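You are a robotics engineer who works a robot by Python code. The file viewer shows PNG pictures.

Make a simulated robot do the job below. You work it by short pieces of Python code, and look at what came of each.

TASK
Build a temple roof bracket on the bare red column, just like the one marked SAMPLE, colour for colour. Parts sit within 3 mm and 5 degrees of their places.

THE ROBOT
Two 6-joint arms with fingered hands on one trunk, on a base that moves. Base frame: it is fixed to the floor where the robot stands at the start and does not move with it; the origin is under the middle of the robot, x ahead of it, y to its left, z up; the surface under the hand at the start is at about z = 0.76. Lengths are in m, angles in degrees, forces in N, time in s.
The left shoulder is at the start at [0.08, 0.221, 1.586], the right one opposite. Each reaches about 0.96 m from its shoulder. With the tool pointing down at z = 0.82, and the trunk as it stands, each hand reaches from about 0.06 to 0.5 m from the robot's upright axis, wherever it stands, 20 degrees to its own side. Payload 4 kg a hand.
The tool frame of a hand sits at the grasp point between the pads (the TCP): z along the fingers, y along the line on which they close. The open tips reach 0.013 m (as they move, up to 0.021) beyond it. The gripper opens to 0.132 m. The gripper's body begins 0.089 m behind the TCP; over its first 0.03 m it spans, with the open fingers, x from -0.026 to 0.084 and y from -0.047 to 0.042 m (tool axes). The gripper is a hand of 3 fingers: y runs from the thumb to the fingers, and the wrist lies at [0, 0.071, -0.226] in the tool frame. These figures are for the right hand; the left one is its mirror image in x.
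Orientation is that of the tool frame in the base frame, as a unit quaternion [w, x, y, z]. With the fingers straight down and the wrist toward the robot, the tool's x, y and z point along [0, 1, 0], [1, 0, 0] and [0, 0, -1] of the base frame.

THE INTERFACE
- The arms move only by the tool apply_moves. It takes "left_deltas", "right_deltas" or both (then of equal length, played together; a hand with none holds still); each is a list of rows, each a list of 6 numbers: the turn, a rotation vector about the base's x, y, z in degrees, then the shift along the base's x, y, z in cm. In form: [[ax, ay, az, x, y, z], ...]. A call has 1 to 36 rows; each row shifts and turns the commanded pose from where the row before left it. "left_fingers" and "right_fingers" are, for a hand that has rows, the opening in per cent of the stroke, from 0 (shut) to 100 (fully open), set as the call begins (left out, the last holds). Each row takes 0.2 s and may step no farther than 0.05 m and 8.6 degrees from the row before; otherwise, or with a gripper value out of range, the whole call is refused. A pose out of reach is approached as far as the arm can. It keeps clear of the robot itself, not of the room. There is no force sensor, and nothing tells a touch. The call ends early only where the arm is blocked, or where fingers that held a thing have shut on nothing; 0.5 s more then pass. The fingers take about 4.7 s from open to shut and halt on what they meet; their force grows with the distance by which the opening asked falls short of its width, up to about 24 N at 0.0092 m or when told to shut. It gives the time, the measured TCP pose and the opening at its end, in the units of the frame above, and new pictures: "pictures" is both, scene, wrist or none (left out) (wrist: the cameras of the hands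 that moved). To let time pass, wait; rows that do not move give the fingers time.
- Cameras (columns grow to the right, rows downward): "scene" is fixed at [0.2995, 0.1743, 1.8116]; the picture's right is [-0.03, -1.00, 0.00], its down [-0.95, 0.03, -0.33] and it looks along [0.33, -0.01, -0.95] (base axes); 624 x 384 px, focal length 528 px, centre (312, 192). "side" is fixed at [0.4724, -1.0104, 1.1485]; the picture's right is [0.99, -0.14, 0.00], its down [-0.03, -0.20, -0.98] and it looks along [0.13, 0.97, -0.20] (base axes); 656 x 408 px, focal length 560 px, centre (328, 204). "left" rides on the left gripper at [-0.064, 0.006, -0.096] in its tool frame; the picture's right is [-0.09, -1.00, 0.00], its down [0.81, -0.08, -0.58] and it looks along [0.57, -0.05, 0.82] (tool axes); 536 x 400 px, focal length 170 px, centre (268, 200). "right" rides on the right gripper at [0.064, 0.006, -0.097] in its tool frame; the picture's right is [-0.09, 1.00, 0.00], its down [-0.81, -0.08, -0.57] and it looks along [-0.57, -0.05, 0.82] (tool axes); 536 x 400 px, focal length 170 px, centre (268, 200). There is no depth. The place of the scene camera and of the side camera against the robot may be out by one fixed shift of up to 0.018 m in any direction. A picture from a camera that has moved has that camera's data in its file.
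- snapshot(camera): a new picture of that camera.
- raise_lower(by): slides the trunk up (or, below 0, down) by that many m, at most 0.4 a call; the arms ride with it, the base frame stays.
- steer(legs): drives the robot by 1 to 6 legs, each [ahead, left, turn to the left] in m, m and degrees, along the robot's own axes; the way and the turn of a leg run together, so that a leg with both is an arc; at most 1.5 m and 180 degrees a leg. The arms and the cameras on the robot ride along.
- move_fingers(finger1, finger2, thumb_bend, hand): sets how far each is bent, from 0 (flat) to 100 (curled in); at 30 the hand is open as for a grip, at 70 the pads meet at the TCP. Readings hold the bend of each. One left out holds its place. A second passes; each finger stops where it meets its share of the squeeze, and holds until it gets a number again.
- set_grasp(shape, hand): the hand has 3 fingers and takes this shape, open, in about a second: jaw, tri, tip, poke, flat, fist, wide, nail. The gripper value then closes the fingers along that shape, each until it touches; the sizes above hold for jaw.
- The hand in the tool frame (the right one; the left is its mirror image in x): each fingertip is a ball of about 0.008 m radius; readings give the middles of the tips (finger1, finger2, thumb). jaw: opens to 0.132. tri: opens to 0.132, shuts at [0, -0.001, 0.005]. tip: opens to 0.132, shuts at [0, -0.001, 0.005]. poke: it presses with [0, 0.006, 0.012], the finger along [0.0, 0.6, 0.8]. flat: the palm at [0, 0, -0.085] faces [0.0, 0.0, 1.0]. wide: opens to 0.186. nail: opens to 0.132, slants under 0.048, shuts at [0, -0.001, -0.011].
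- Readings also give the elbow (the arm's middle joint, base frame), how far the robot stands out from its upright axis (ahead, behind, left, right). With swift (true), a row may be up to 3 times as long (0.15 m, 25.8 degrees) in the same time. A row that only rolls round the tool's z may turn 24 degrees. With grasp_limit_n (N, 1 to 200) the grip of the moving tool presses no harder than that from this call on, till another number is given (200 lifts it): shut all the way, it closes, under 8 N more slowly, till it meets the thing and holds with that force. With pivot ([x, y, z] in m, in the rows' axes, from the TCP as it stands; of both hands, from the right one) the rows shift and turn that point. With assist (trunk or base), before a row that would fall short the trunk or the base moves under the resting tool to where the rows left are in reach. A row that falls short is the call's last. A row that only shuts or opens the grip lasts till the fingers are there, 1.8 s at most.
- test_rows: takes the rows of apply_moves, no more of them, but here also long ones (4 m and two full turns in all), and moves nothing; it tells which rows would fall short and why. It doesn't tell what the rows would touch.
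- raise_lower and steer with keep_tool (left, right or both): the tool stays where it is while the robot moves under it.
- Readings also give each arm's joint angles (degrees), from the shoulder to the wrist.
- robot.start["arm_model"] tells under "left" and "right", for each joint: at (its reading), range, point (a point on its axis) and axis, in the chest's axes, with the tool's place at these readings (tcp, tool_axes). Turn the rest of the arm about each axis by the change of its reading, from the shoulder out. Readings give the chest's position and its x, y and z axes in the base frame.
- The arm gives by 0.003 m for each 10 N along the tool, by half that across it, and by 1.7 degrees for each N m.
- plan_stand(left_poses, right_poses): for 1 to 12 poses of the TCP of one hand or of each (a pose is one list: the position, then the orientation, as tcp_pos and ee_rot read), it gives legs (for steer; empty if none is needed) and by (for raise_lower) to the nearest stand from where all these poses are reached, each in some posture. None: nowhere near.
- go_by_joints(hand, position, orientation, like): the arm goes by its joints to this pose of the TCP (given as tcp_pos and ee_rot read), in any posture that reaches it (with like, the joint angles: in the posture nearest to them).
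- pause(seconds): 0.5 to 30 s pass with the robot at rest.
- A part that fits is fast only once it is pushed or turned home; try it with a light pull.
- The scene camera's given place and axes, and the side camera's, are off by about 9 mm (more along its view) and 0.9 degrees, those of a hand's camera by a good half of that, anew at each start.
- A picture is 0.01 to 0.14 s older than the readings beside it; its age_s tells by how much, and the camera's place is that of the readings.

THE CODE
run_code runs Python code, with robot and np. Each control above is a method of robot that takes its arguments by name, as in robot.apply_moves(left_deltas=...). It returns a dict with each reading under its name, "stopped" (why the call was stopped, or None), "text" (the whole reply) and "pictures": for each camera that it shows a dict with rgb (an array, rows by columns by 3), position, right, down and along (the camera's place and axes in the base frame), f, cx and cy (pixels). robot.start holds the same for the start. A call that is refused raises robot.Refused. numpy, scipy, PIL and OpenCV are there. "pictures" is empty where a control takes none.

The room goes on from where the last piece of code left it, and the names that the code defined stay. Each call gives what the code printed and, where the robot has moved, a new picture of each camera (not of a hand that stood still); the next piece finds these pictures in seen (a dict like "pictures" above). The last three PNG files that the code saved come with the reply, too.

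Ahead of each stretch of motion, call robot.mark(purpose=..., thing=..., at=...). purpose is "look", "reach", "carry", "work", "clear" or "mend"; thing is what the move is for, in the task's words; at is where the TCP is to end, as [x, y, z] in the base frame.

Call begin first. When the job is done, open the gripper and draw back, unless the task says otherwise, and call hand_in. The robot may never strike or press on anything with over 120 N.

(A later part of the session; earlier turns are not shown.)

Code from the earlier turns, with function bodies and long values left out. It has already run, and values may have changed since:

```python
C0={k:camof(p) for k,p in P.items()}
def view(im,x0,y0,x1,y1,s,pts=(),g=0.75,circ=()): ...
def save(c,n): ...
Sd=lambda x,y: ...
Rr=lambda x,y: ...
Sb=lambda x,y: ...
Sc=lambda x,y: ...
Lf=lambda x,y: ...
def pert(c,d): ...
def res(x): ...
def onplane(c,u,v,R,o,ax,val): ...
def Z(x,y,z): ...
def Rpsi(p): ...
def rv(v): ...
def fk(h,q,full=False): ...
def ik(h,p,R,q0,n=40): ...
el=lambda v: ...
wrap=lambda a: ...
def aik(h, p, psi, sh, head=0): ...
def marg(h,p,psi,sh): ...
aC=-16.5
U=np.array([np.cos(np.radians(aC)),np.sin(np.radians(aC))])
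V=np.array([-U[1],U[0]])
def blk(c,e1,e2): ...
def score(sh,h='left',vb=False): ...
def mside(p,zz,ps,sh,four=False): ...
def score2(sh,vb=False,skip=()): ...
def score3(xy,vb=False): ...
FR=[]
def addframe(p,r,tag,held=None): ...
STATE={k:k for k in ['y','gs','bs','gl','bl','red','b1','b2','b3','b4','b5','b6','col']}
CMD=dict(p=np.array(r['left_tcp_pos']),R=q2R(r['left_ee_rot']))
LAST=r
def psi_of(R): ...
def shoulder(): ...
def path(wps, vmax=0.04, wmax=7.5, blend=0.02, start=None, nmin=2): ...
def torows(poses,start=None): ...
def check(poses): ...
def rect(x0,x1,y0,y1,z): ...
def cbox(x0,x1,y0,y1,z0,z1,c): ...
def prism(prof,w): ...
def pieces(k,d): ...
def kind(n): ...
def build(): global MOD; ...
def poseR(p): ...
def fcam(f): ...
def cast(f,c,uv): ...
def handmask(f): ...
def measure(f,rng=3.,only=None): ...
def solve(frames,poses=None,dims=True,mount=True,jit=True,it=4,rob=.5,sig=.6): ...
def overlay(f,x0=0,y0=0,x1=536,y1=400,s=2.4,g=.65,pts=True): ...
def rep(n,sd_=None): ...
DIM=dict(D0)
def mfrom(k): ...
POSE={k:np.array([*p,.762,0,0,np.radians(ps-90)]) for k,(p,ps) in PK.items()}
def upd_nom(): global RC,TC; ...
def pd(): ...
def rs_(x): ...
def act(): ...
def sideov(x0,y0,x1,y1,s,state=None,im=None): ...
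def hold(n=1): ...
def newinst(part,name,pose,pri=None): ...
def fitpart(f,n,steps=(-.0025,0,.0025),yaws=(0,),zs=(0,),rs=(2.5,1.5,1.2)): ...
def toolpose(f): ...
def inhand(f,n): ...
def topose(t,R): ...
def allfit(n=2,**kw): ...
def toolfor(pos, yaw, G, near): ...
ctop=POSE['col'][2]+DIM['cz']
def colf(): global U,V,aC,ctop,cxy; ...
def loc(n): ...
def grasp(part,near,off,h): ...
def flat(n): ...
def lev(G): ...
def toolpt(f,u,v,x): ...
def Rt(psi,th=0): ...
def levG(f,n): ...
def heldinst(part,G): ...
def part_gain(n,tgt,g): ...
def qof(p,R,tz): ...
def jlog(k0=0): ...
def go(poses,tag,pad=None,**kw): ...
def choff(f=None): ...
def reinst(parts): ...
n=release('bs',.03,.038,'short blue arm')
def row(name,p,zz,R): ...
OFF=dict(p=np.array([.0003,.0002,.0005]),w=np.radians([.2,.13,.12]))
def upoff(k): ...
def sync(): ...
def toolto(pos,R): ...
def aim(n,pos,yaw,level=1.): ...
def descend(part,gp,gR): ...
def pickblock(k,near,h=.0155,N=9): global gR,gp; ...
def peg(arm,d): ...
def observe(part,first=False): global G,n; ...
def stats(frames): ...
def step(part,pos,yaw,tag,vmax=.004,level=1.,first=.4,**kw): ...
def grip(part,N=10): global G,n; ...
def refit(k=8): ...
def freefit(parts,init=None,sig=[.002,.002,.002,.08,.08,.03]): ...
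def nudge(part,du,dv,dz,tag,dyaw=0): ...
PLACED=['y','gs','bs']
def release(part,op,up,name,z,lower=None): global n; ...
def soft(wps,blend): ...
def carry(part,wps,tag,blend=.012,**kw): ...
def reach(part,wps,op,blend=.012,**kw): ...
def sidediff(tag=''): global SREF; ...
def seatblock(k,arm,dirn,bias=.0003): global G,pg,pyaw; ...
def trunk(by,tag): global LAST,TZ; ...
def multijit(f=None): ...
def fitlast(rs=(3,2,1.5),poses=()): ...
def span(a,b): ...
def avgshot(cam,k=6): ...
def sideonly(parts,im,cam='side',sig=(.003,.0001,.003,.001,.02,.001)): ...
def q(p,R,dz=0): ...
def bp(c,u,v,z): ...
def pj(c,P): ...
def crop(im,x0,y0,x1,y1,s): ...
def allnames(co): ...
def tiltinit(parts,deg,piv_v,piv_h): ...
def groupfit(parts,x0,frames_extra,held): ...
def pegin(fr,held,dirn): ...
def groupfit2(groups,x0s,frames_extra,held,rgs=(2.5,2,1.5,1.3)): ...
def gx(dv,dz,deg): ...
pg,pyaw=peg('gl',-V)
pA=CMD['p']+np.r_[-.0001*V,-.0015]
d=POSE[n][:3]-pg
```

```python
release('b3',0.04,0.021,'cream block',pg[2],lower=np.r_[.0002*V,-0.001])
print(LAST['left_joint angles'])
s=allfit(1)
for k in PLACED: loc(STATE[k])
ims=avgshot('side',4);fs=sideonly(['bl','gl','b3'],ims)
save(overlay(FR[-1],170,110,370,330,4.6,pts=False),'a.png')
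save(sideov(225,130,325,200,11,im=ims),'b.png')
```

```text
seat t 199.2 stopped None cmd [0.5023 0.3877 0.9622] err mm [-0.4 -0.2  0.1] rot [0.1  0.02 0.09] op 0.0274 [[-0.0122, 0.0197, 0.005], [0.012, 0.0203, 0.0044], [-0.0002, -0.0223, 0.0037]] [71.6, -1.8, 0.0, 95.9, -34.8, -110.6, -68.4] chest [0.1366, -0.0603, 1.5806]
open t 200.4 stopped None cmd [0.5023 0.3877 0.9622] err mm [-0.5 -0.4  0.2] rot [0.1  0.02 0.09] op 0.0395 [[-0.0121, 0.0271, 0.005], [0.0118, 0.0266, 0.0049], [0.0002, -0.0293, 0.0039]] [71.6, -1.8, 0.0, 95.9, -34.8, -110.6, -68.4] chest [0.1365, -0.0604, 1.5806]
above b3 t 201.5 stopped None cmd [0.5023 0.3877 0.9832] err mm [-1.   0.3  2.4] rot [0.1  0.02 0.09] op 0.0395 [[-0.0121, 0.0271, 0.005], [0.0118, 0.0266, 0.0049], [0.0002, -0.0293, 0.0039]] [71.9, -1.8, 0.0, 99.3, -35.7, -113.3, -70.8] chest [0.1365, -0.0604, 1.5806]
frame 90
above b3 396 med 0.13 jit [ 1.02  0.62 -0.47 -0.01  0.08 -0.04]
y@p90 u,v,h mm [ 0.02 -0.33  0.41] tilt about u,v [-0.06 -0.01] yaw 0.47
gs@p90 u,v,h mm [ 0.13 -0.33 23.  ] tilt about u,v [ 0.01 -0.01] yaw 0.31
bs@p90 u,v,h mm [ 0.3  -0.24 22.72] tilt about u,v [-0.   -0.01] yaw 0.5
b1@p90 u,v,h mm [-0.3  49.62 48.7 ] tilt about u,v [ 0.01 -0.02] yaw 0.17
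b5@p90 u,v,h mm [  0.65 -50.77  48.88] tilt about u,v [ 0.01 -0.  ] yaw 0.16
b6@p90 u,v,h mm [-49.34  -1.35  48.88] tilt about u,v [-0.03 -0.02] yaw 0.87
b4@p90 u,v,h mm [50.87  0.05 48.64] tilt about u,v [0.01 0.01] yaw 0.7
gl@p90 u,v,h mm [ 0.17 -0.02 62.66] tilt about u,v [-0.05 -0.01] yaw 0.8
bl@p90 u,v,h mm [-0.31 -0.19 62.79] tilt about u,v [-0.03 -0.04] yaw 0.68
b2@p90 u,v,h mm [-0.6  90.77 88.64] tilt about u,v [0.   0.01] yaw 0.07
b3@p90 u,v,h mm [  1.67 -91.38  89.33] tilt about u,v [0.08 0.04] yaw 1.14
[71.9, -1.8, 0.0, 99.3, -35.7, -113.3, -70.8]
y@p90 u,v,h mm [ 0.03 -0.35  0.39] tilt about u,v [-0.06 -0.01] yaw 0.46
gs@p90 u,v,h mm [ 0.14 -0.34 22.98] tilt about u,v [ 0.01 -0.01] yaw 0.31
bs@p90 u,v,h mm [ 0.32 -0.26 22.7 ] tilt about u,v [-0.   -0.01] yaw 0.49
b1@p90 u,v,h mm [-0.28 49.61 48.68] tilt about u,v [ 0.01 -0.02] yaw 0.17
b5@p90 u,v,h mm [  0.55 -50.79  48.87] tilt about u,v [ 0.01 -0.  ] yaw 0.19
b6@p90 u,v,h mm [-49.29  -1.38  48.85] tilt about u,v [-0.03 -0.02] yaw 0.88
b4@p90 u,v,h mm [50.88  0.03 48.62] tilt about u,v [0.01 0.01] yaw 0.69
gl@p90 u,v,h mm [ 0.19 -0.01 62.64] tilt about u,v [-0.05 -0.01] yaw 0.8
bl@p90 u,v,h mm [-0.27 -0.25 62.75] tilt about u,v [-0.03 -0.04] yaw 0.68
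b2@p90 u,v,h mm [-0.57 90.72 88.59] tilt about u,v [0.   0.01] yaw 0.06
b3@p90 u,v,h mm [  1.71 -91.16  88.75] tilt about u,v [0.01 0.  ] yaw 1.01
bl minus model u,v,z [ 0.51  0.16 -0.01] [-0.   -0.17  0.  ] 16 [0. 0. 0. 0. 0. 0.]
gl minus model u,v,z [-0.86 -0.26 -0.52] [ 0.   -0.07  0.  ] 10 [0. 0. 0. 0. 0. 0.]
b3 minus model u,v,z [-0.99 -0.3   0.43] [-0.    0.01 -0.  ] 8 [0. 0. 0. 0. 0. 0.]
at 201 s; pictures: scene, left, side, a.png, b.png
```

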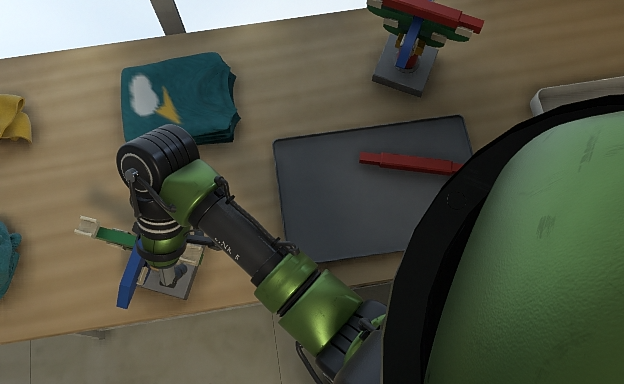

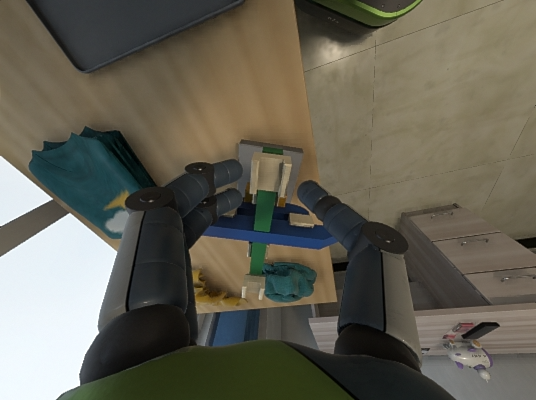

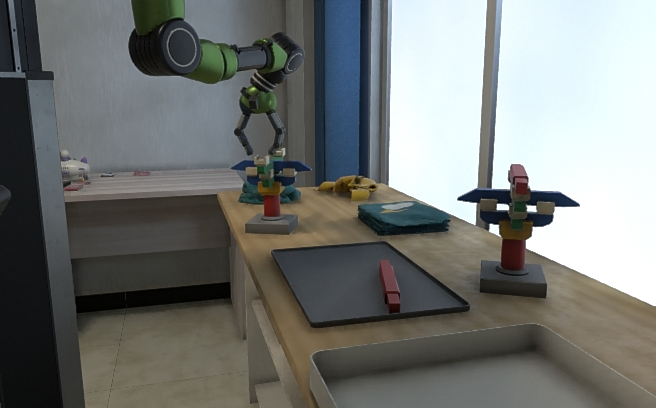

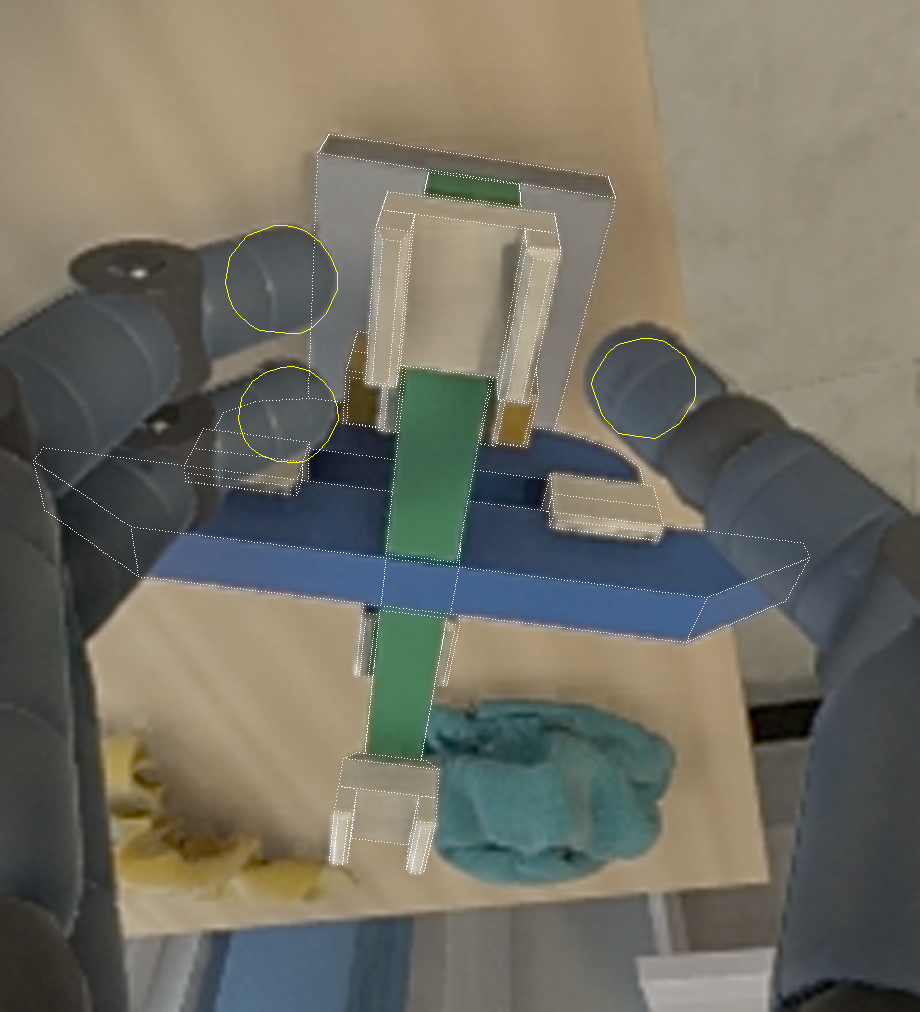

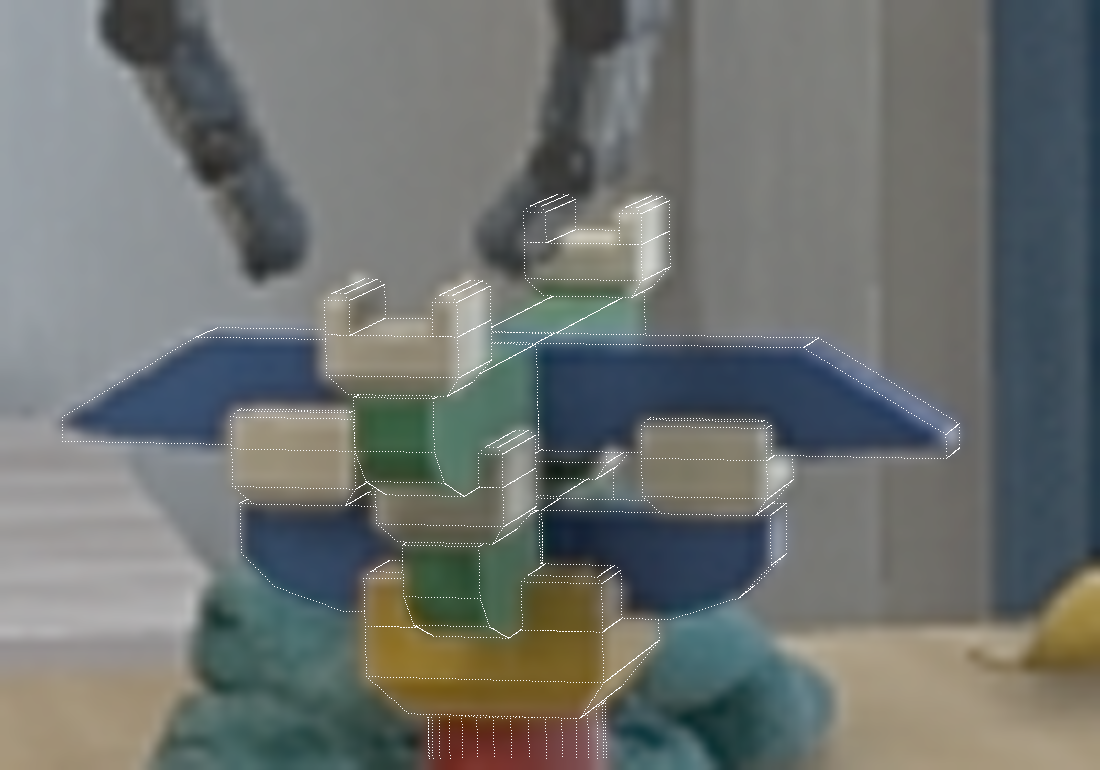

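```python
k='red';gp,gpsi=grasp(k,-189,0,.0135);gR=Rt(gpsi,3.5)
OFF['p']=np.array([-0.0005,0.0022,-0.0004]);OFF['w']=np.radians([.15,-.05,0.]);sync()
wps=[((0.535,0.34,0.986),Rt(-38,2.5)),((0.64,0.17,0.92),Rt(-115,3)),(gp+[-0.006,0.015,.065],Rt(gpsi+4,3.5)),(gp+[0,0,.028],gR)]
for p_,R_ in soft(wps,.02): print(np.round(p_,3),round(psi_of(R_)),q(p_,R_))
robot.mark(purpose="reach",thing="red beam",at=[float(v) for v in gp])
reach(k,wps,0.04,blend=.02)
print(POSE['red'],OFF)
save(overlay(FR[-1],130,0,460,320,3.0,pts=False),'a.png')
```

```text
[0.506 0.379 0.984] -19 (np.float64(0.52), array([  70.,   -3.,    0.,  100.,  -36., -112.,  -72.]))
[0.516 0.366 0.984] -25 (np.float64(0.514), array([  67.,   -4.,    0.,  101.,  -37., -110.,  -75.]))
[0.527 0.351 0.985] -33 (np.float64(0.508), array([  63.,   -5.,    0.,  103.,  -37., -108.,  -79.]))
[0.538 0.335 0.984] -40 (np.float64(0.504), array([  60.,   -6.,    0.,  104.,  -37., -106.,  -82.]))
[0.548 0.319 0.978] -47 (np.float64(0.503), array([  56.,   -7.,    0.,  104.,  -38., -103.,  -84.]))
[0.558 0.303 0.972] -55 (np.float64(0.503), array([ 53.,  -8.,   0., 104., -38., -99., -87.]))
[0.568 0.286 0.965] -62 (np.float64(0.505), array([ 49.,  -9.,   0., 103., -37., -96., -89.]))
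[0.578 0.27  0.959] -70 (np.float64(0.507), array([ 46., -10.,   0., 103., -37., -93., -92.]))
[0.588 0.254 0.952] -77 (np.float64(0.51), array([ 43., -10.,   0., 102., -37., -90., -94.]))
[0.598 0.237 0.946] -85 (np.float64(0.513), array([ 39., -11.,   0., 101., -37., -86., -97.]))
[0.609 0.221 0.94 ] -92 (np.float64(0.518), array([  36.,  -11.,    0.,  100.,  -37.,  -83., -100.]))
[0.619 0.205 0.933] -99 (np.float64(0.523), array([  34.,  -10.,    0.,   99.,  -36.,  -79., -103.]))
[0.629 0.188 0.927] -107 (np.float64(0.528), array([  31.,  -10.,    0.,   98.,  -35.,  -76., -106.]))
[0.639 0.171 0.921] -114 (np.float64(0.535), array([  28.,  -10.,    0.,   96.,  -35.,  -72., -110.]))
[0.647 0.152 0.913] -122 (np.float64(0.542), array([  25.,   -9.,    0.,   95.,  -34.,  -68., -113.]))
[0.655 0.132 0.905] -129 (np.float64(0.549), array([  23.,   -9.,    0.,   93.,  -33.,  -65., -117.]))
[0.663 0.112 0.897] -136 (np.float64(0.558), array([  20.,   -8.,    0.,   91.,  -31.,  -61., -120.]))
[0.67  0.092 0.889] -144 (np.float64(0.567), array([  18.,   -7.,    0.,   88.,  -30.,  -58., -125.]))
[0.678 0.072 0.882] -151 (np.float64(0.577), array([  15.,   -6.,    0.,   86.,  -28.,  -54., -129.]))
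[0.686 0.052 0.874] -159 (np.float64(0.588), array([  13.,   -4.,    0.,   83.,  -26.,  -50., -135.]))
[0.694 0.032 0.866] -166 (np.float64(0.599), array([  12.,   -2.,    0.,   80.,  -23.,  -47., -140.]))
[0.702 0.012 0.858] -173 (np.float64(0.611), array([  10.,   -1.,    0.,   76.,  -20.,  -43., -147.]))
[ 0.709 -0.008  0.85 ] 179 (np.float64(0.624), array([   8.,    2.,    0.,   72.,  -15.,  -40., -154.]))
[ 0.716 -0.025  0.835] 173 (np.float64(0.643), array([   7.,    5.,    0.,   66.,  -12.,  -36., -160.]))
[ 0.72  -0.035  0.818] 171 (np.float64(0.659), array([   6.,    7.,    0.,   60.,  -12.,  -32., -162.]))
[ 0.72  -0.035  0.812] 171 (np.float64(0.664), array([   6.,    8.,    0.,   58.,  -12.,  -30., -161.]))
[ 0.72  -0.035  0.809] 171 (np.float64(0.667), array([   6.,    8.,    0.,   57.,  -12.,  -30., -161.]))
[ 0.72  -0.035  0.808] 171 (np.float64(0.667), array([   6.,    8.,    0.,   57.,  -13.,  -30., -161.]))
hover red t 207.4 stopped None cmd [ 0.7202 -0.0347  0.8085] err mm [ 1.2 -1.4  1.1] rot [0.21 0.06 0.19] op 0.0396 [[-0.0121, 0.0271, 0.005], [0.0118, 0.0266, 0.0049], [0.0002, -0.0293, 0.0039]] [5.7, 7.5, 0.0, 58.4, -13.1, -30.5, -159.9] chest [0.1381, -0.0609, 1.5804]
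frame 91
hover red 295 med 0.1 jit [-0.78 -0.11  0.99 -0.01 -0.05 -0.01]
hover red 295 med 0.1 jit [ 0.05 -0.44  0.65  0.01 -0.   -0.  ]
red      [721.21 -34.23 762.48] [ 0.   -0.   80.65] ('sd', array([0.75, 0.74, 0.01, 0.01, 0.01, 0.12]))
chain offset [-0.1  1.5  0.6] [0.08 0.   0.21]
[ 0.7212 -0.0342  0.7625  0.     -0.      1.4077] {'p': array([-0.0003,  0.0018,  0.0001]), 'w': array([ 0.002 , -0.0004,  0.0018])}
at 207 s; pictures: scene, left, side, a.png
```

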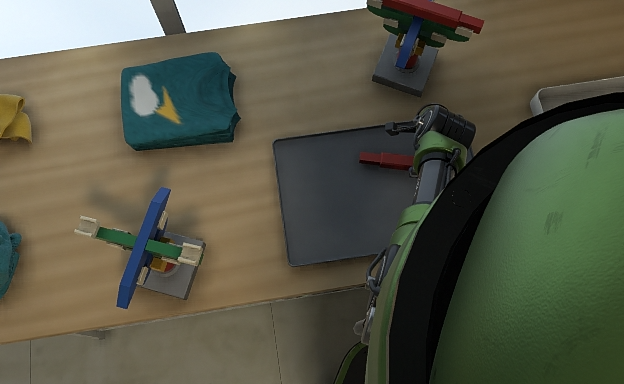

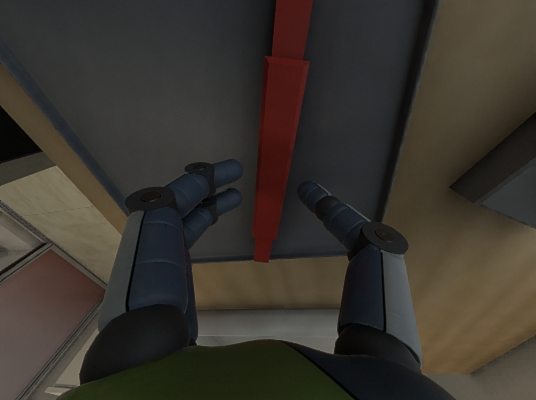

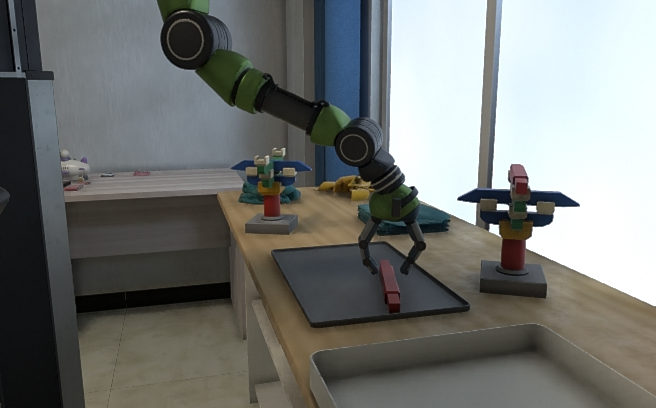

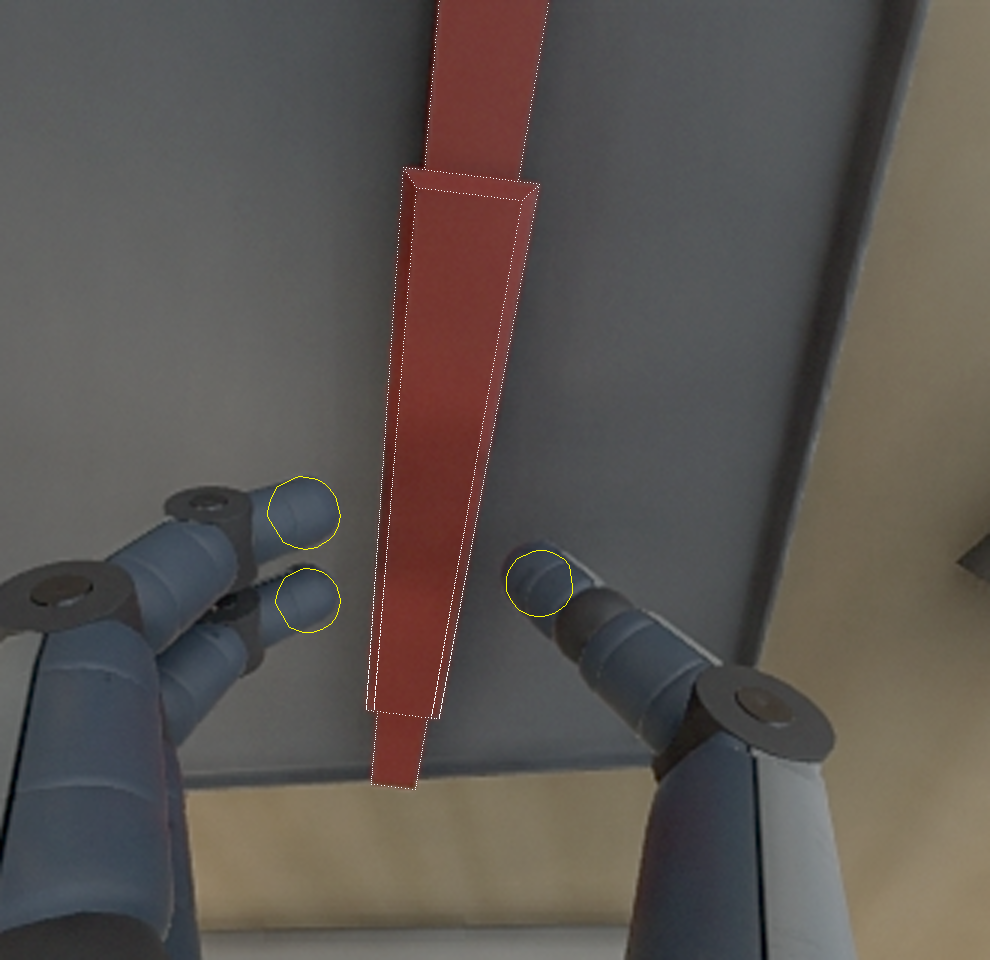

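```python
s=allfit(1);rep('red',s);print({k:round(DIM[k]*1e3,2) for k in ('rL','rm','rw','rh','re','aw')})
gp,gpsi=grasp('red',-189,0,.0138);gR=Rt(gpsi,3.5)
descend('red',gp,gR)
t_,R_=toolpose(FR[-1]);e_=R_.T@(t_-gp);print(e_)
if np.abs(e_).max()<.0025: grip('red',14)
print(LAST['left_opening'])
save(overlay(FR[-1],130,0,460,320,3.0,pts=False),'a.png')
```

```text
red      [720.45 -34.72 762.48] [ 0.   -0.   80.64] ('sd', array([0.16, 0.15, 0.12, 0.01, 0.01, 0.03]))
{'rL': np.float64(118.15), 'rm': np.float64(74.34), 'rw': np.float64(26.21), 'rh': np.float64(23.71), 're': np.float64(19.68), 'aw': np.float64(18.15)}
at red t 208.7 stopped None cmd [ 0.7204 -0.0347  0.7808] err mm [-0.8 -1.3  1.4] rot [-0.12  0.09 -0.22] op 0.0396 [[-0.0121, 0.0271, 0.005], [0.0118, 0.0266, 0.0049], [0.0002, -0.0293, 0.0039]] [6.1, 11.1, 0.0, 47.8, -14.7, -23.4, -158.2] chest [0.1382, -0.0609, 1.5804]
frame 92
at red 366 med 0.11 jit [-0.63  0.49  0.06 -0.   -0.08  0.07]
in hand [-0.97 -1.42 18.36] z axis [0.21 3.56] yaw -0.3
off [-0.4242 -0.8411  0.1191]
chain offset [-0.7  1.   0.2] [-0.08  0.08 -0.18]
[ 0.0009  0.0003 -0.0001]
grip red t 210.3 stopped None cmd [ 0.7202 -0.0352  0.7808] err mm [-0.6 -0.7  1.1] rot [ 0.07 -0.06 -0.05] op 0.0219 [[-0.012, 0.0191, 0.005], [0.0119, 0.0191, 0.0048], [0.0002, -0.0193, 0.0036]] [6.1, 11.1, 0.0, 47.8, -14.8, -23.3, -158.1] chest [0.1383, -0.0608, 1.5804]
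frame 93
grip red 1 med 0.0 jit [0. 0. 0. 0. 0. 0.]
Traceback (most recent call last):
  File "code123", line 5, in <module>
    if np.abs(e_).max()<.0025: grip('red',14)
                               ~~~~^^^^^^^^^^
  File "code51", line 32, in grip
    f['use']=[v for v in f['state'].values() if v!=n];fitlast();del f['use']
                                                      ~~~~~~~^^
  File "code71", line 5, in fitlast
    if not poses and np.median(np.abs(np.concatenate([o['r'] for o in f['obs'].values()])))>.24: multijit()
                                      ~~~~~~~~~~~~~~^^^^^^^^^^^^^^^^^^^^^^^^^^^^^^^^^^^^^
ValueError: need at least one array to concatenate
at 210 s; pictures: scene, left, side
```

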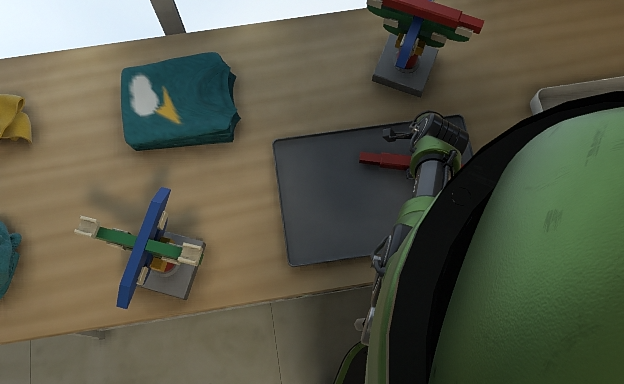

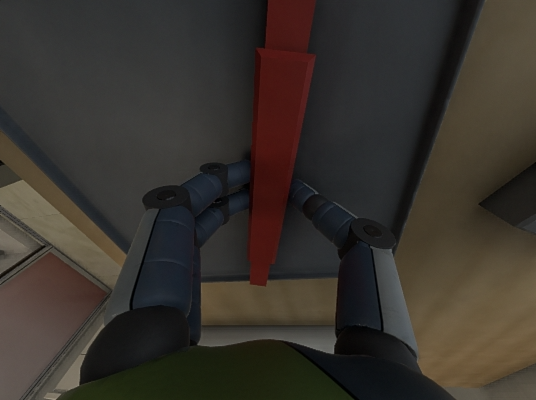

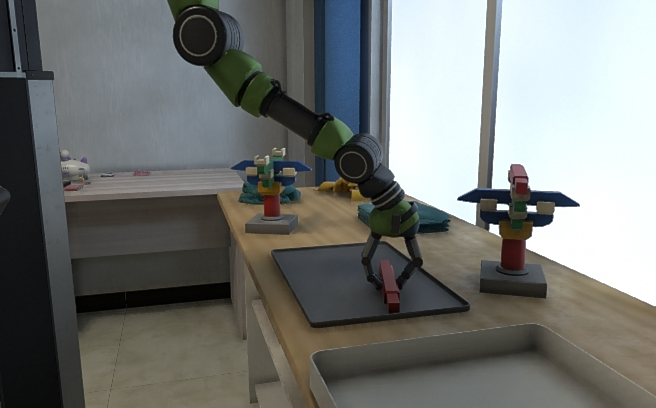

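```python
f=FR[-1];f.pop('use',None);p_=POSE['red'].copy();print(n,STATE['red'])
t_,R_=toolpose(f);ym=((f['tips'][0,1]+f['tips'][1,1])/2+f['tips'][2,1])/2;POSE[n][:2]+=(R_[:,1]*(ym-R_[:,1]@(p_[:3]+[0,0,.014]-t_)))[:2]
fitpart(f,n,steps=(-.001,0,.001));rep(n);G=inhand(f,n);stats([f])
save(overlay(FR[-1],130,0,460,320,3.0,pts=False),'a.png')
sp,syaw=span('b3','b2');tpos=sp.copy();tyaw=syaw
print(tpos,(tpos[:2]-cxy)@U*1e3,(tpos[:2]-cxy)@V*1e3,(tpos[2]-ctop)*1e3,syaw-aC-90)
OFF['p']=np.array([0.0005,0.0025,-0.0003]);OFF['w']=np.radians([.05,.2,.0]);sync();p0,R0=CMD['p'].copy(),CMD['R'].copy()
tp,tR=toolfor(tpos+[0,0,.017],tyaw,levG(FR[-1],n),-17);print(tp,psi_of(tR))
wps=[(p0+[0,0,.035],R0),((0.675,0.08,0.91),Rt(-150,3.5)),((0.62,0.25,1.003),Rt(-90,3.5)),((0.545,0.435,1.004),Rt(-30,3.5)),(tp,tR)]
ps_=soft(wps,.018)
for p_,R_ in ps_:
    c_=p_+R_@G[0];a_=(R_@G[1])[:,0]
    print(np.round(p_,3),round(psi_of(R_)),np.round(c_+a_*.118,3),np.round(c_-a_*.118,3),q(p_,R_)[1])
print(len(ps_),robot.test_rows(left_deltas=torows(ps_))['text'])
```

```text
red@g93 red@g93
red@g93  [720.55 -34.23 762.77] [-0.14 -0.3  80.48] 
in hand [-0.86 -0.65 17.56] z axis [0.1  3.83] yaw -0.04
grip red 1 med 0.0 jit [0. 0. 0. 0. 0. 0.]
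[0.5278 0.4747 0.9558] 0.5729456396396402 -0.21469358962139587 102.48277269023743 0.7263276556974745
[0.5276 0.4756 0.9904] -16.40549649321813
[ 0.721 -0.034  0.8  ] 171 [0.74  0.083 0.782] [ 0.702 -0.149  0.782] [   7.   10.    0.   53.  -13.  -28. -160.]
[ 0.717 -0.024  0.824] 174 [0.729 0.095 0.806] [ 0.705 -0.14   0.806] [   7.    6.    0.   63.  -14.  -34. -158.]
[ 0.709 -0.003  0.841] -179 [0.705 0.116 0.824] [ 0.711 -0.12   0.824] [   9.    2.    0.   70.  -17.  -39. -151.]
[0.7   0.018 0.859] -171 [0.682 0.136 0.841] [ 0.717 -0.098  0.841] [  11.   -1.    0.   77.  -20.  -44. -145.]
[0.692 0.039 0.876] -164 [0.659 0.153 0.859] [ 0.723 -0.074  0.858] [  12.   -3.    0.   83.  -23.  -49. -140.]
[0.683 0.06  0.893] -157 [0.636 0.169 0.876] [ 0.729 -0.048  0.876] [  15.   -5.    0.   88.  -25.  -54. -136.]
[0.675 0.081 0.91 ] -150 [0.614 0.183 0.892] [ 0.734 -0.02   0.892] [  17.   -7.    0.   92.  -26.  -58. -132.]
[0.668 0.101 0.922] -142 [0.595 0.195 0.904] [0.739 0.008 0.904] [  19.   -8.    0.   95.  -28.  -62. -128.]
[0.661 0.122 0.933] -135 [0.577 0.206 0.916] [0.744 0.039 0.915] [  22.   -9.    0.   98.  -29.  -66. -125.]
[0.655 0.143 0.944] -128 [0.561 0.215 0.927] [0.747 0.07  0.926] [  25.   -9.    0.  100.  -31.  -70. -121.]
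[0.648 0.163 0.955] -121 [0.546 0.223 0.938] [0.749 0.103 0.938] [  28.  -10.    0.  102.  -32.  -74. -119.]
[0.641 0.184 0.967] -113 [0.532 0.23  0.949] [0.749 0.137 0.949] [  31.  -10.    0.  104.  -32.  -78. -116.]
[0.635 0.204 0.978] -106 [0.521 0.237 0.961] [0.747 0.171 0.96 ] [  34.   -9.    0.  106.  -33.  -81. -114.]
[0.628 0.225 0.989] -99 [0.511 0.243 0.972] [0.744 0.206 0.971] [  37.   -9.    0.  107.  -34.  -85. -111.]
[0.621 0.245 1.   ] -92 [0.503 0.248 0.983] [0.739 0.241 0.982] [  41.   -8.    0.  108.  -35.  -89. -109.]
[0.613 0.267 1.003] -84 [0.495 0.255 0.986] [0.73  0.278 0.985] [  44.   -7.    0.  108.  -35.  -91. -107.]
[0.604 0.289 1.003] -77 [0.488 0.263 0.986] [0.718 0.315 0.985] [  48.   -6.    0.  107.  -36.  -93. -104.]
[0.595 0.312 1.003] -70 [0.483 0.271 0.986] [0.705 0.351 0.986] [  52.   -5.    0.  106.  -36.  -95. -101.]
[0.586 0.334 1.003] -63 [0.48  0.279 0.986] [0.69  0.387 0.986] [ 56.  -4.   0. 104. -37. -97. -99.]
[0.577 0.356 1.004] -56 [0.479 0.289 0.986] [0.674 0.422 0.986] [ 59.  -2.   0. 102. -37. -99. -96.]
[0.568 0.379 1.004] -48 [0.479 0.299 0.986] [0.655 0.456 0.986] [  63.    0.    0.  100.  -37. -101.  -93.]
[0.559 0.401 1.004] -41 [0.481 0.311 0.986] [0.636 0.489 0.986] [  67.    2.    0.   98.  -37. -103.  -90.]
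[0.55  0.423 1.004] -34 [0.484 0.324 0.987] [0.615 0.521 0.986] [  70.    5.    0.   95.  -37. -105.  -86.]
[0.541 0.445 1.003] -27 [0.488 0.339 0.986] [0.593 0.55  0.985] [  73.    7.    0.   92.  -37. -107.  -82.]
[0.532 0.465 1.001] -20 [0.492 0.353 0.984] [0.573 0.575 0.984] [  76.    9.    0.   89.  -36. -108.  -79.]
[0.528 0.476 1.   ] -16 [0.495 0.361 0.983] [0.561 0.588 0.983] [  77.   11.    0.   87.  -36. -109.  -76.]
[0.528 0.476 0.994] -16 [0.495 0.361 0.976] [0.561 0.588 0.976] [  77.   11.    0.   86.  -36. -108.  -76.]
[0.528 0.476 0.991] -16 [0.495 0.361 0.974] [0.561 0.588 0.974] [  77.   11.    0.   85.  -35. -108.  -76.]
[0.528 0.476 0.99 ] -16 [0.495 0.361 0.973] [0.561 0.588 0.973] [  77.   11.    0.   85.  -35. -108.  -75.]
29 every row is in reach
left fingertips at the last pose, as now bent (base frame): [[0.543, 0.458, 0.986], [0.55, 0.481, 0.986], [0.51, 0.48, 0.986]]
at 210 s; pictures: scene, side, a.png
```

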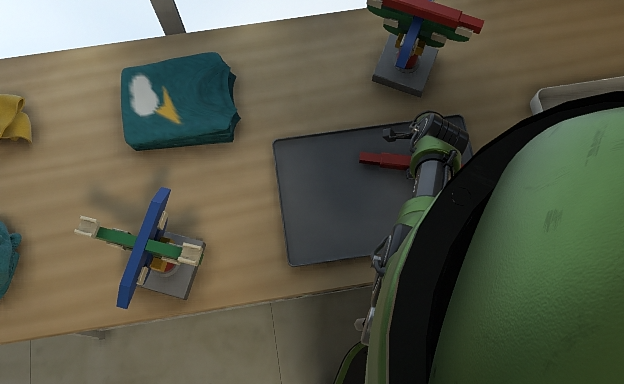

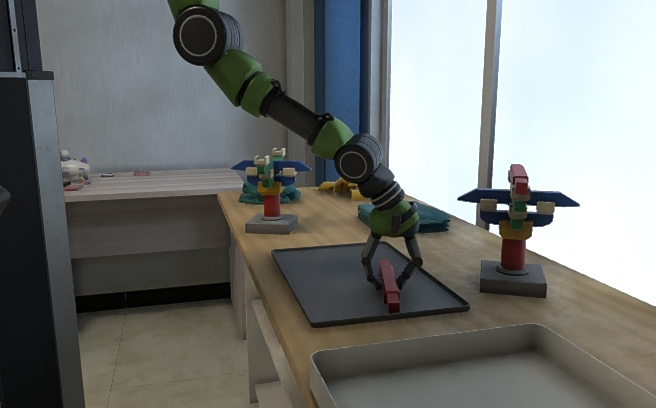

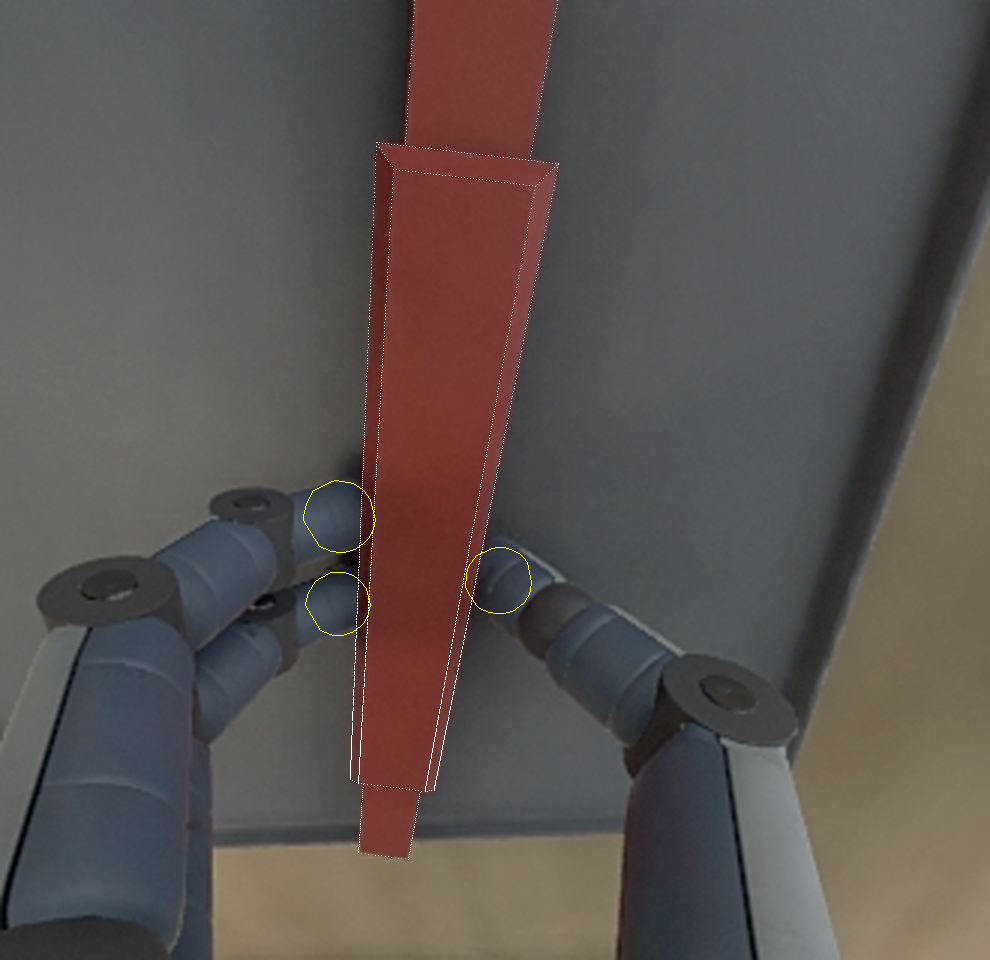

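```python
tp,tR=toolfor(tpos+[0,0,.019],tyaw,levG(FR[-1],n),-17)
wps=[(p0+[0,0,.035],R0),((0.675,0.08,0.912),Rt(-150,3.5)),((0.62,0.25,1.008),Rt(-90,3.5)),((0.545,0.435,1.009),Rt(-30,3.5)),(tp,tR)]
robot.mark(purpose="carry",thing="red beam",at=[float(v) for v in tp-[0,0,.019]])
carry('red',wps,'hover red on blocks',blend=.018)
print(LAST['left_opening'])
ims=avgshot('side',4);imc=avgshot('scene',4)
save(overlay(FR[-1],130,0,460,320,3.2,pts=False),'a.png')
save(sideov(225,120,325,200,11,im=ims),'b.png')
save(overlay(dict(name='scene',cam=C0['scene'],rgb=imc,state=dict(STATE)),40,180,220,315,6,pts=False),'c.png')
```

```text
hover red on blocks t 216.4 stopped None cmd [0.5276 0.4756 0.9924] err mm [ 0.5 -0.7  1.7] rot [-0.2   0.38 -0.12] op 0.0219 [[-0.012, 0.0191, 0.005], [0.0119, 0.0191, 0.0048], [-0.0002, -0.0193, 0.0033]] [77.4, 10.7, 0.0, 86.2, -35.8, -108.5, -76.3] chest [0.1365, -0.0601, 1.5803]
frame 94
hover red on blocks 278 med 0.16 jit [ 0.79 -0.33  0.25  0.04  0.14  0.14]
{'bs@p90': (11, 0.1), 'bl@p90': (164, 0.12), 'b3@p90': (26, 0.15), 'b4@p90': (22, 0.5), 'b6@p90': (23, 0.35), 'col': (31, 0.18)}
in hand [-0.81 -0.56 17.92] z axis [-0.04  3.58] yaw -0.05
red@h94 u,v,h mm [  1.77   0.09 122.41] tilt about u,v [0.02 0.54] yaw 0.57
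chain offset [1.8 2.5 1. ] [-0.15  0.32 -0.16]
0.0219
at 216 s; pictures: scene, left, side, a.png, b.png, c.png
```

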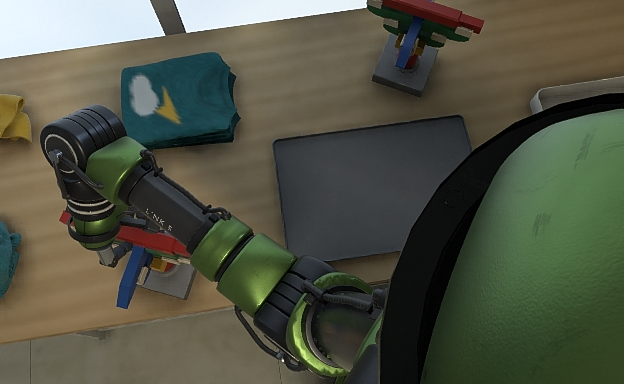

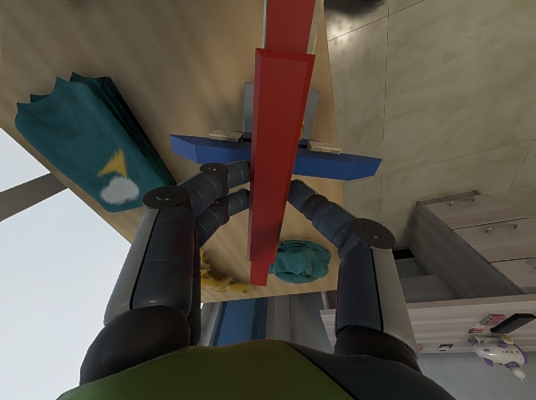

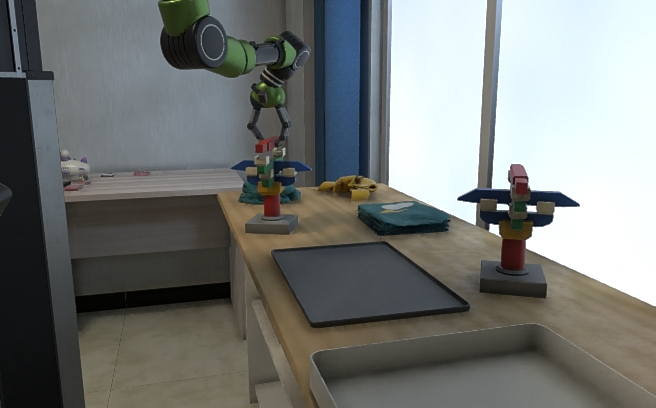

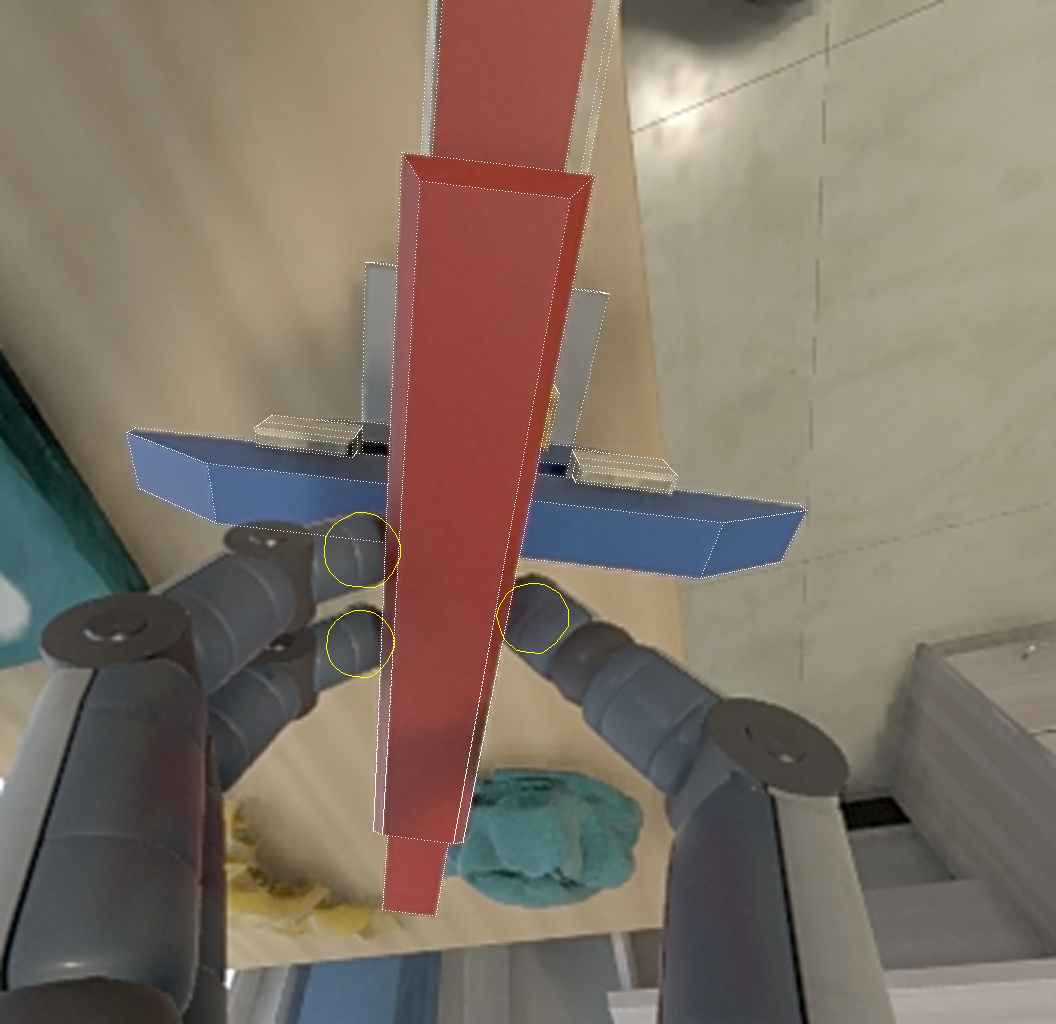

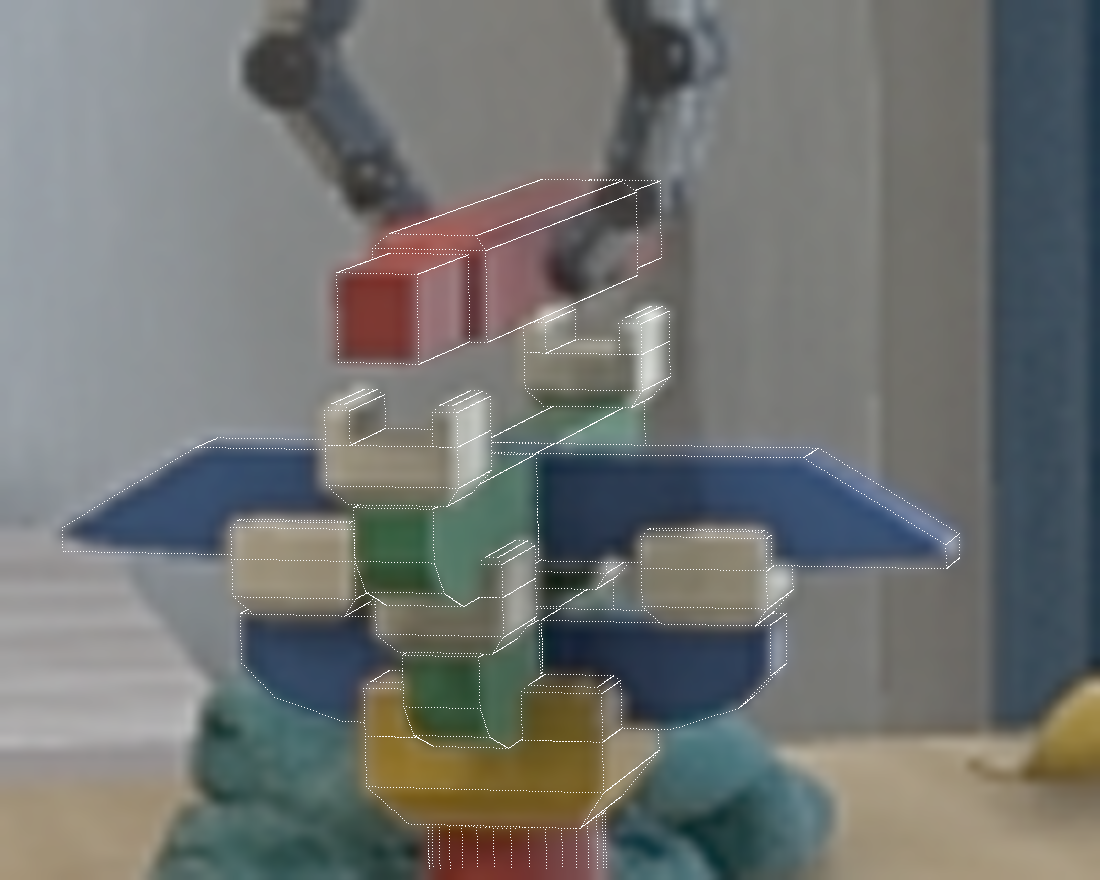

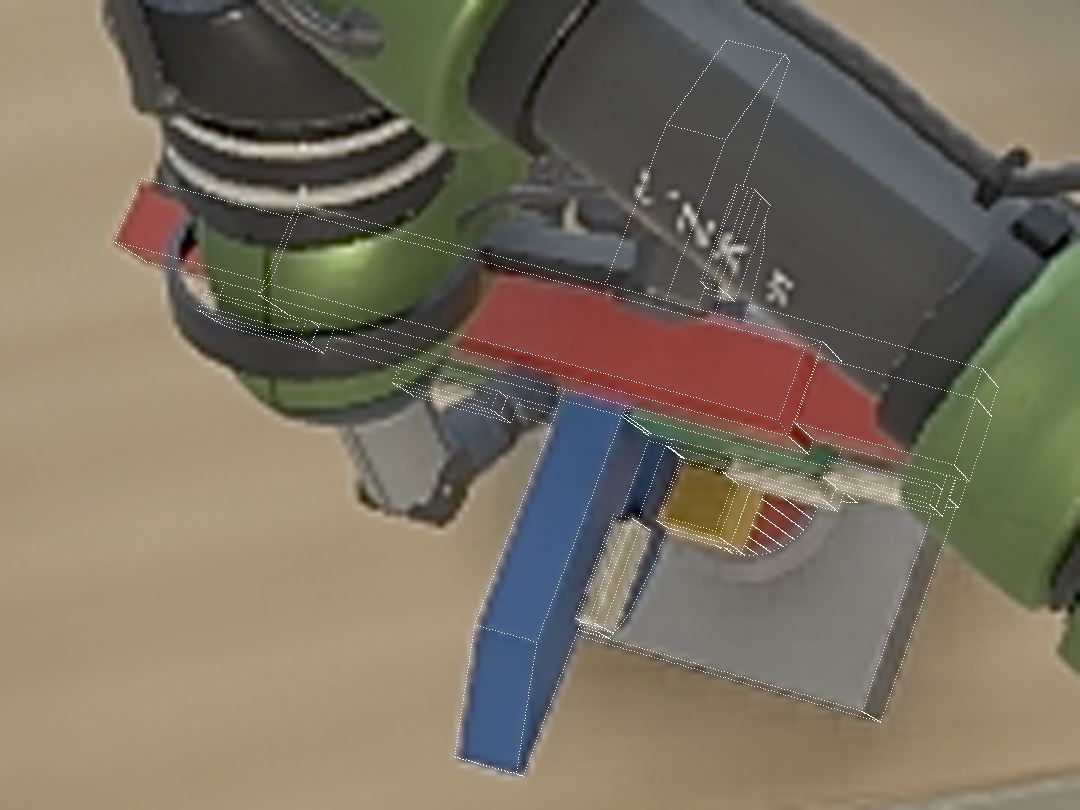

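```python
tpos2=tpos+np.r_[-.0001*U,0]
d=step('red',tpos2+[0,0,.0112],tyaw-.05,'red near',vmax=.004,level=.5,first=.3)
def ends():
    p_=POSE[STATE['red']];a_=poseR(p_)[:,0];a_=a_*np.sign(a_[:2]@V)
    for k_,s_ in (('b2',1),('b3',-1)):
        d_=p_[:3]+a_*s_*.091-POSE[STATE[k_]][:3]-[0,0,DIM['bf']];print(k_,np.round(np.array([d_[:2]@U,d_[:2]@V,d_[2]])*1e3,2))
ends()
ims=avgshot('side',4)
save(overlay(FR[-1],160,0,400,300,3.4,pts=False),'a.png')
save(sideov(235,125,305,180,15,im=ims),'b.png')
```

```text
red near t 217.5 stopped None cmd [0.5275 0.4756 0.9849] err mm [ 0.1 -1.5 -0.8] rot [ 0.12  0.1  -0.21] op 0.0219 [[-0.012, 0.0191, 0.005], [0.0119, 0.0191, 0.0048], [-0.0002, -0.0193, 0.0033]] [77.5, 10.6, 0.0, 84.8, -35.6, -107.1, -75.5] chest [0.1365, -0.0601, 1.5803]
frame 95
red near 279 med 0.17 jit [-0.51  1.02 -0.35 -0.05  0.11  0.12]
{'bs@p90': (11, 0.14), 'bl@p90': (168, 0.14), 'b3@p90': (26, 0.3), 'b4@p90': (21, 0.4), 'b6@p90': (19, 0.45), 'col': (33, 0.13)}
in hand [-0.81 -0.54 17.95] z axis [-0.07  3.56] yaw -0.04
red@h95 u,v,h mm [  0.5   -0.57 112.47] tilt about u,v [0.18 0.5 ] yaw 0.54
chain offset [ 1.4  2.1 -0.6] [ 0.12  0.49 -0.23]
>> off target u,v,z [ 0.03 -0.35 -1.21]
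b2 [ 0.21 -0.29 10.35]
b3 [-0.35 -0.41  9.63]
at 218 s; pictures: scene, left, side, a.png, b.png
```

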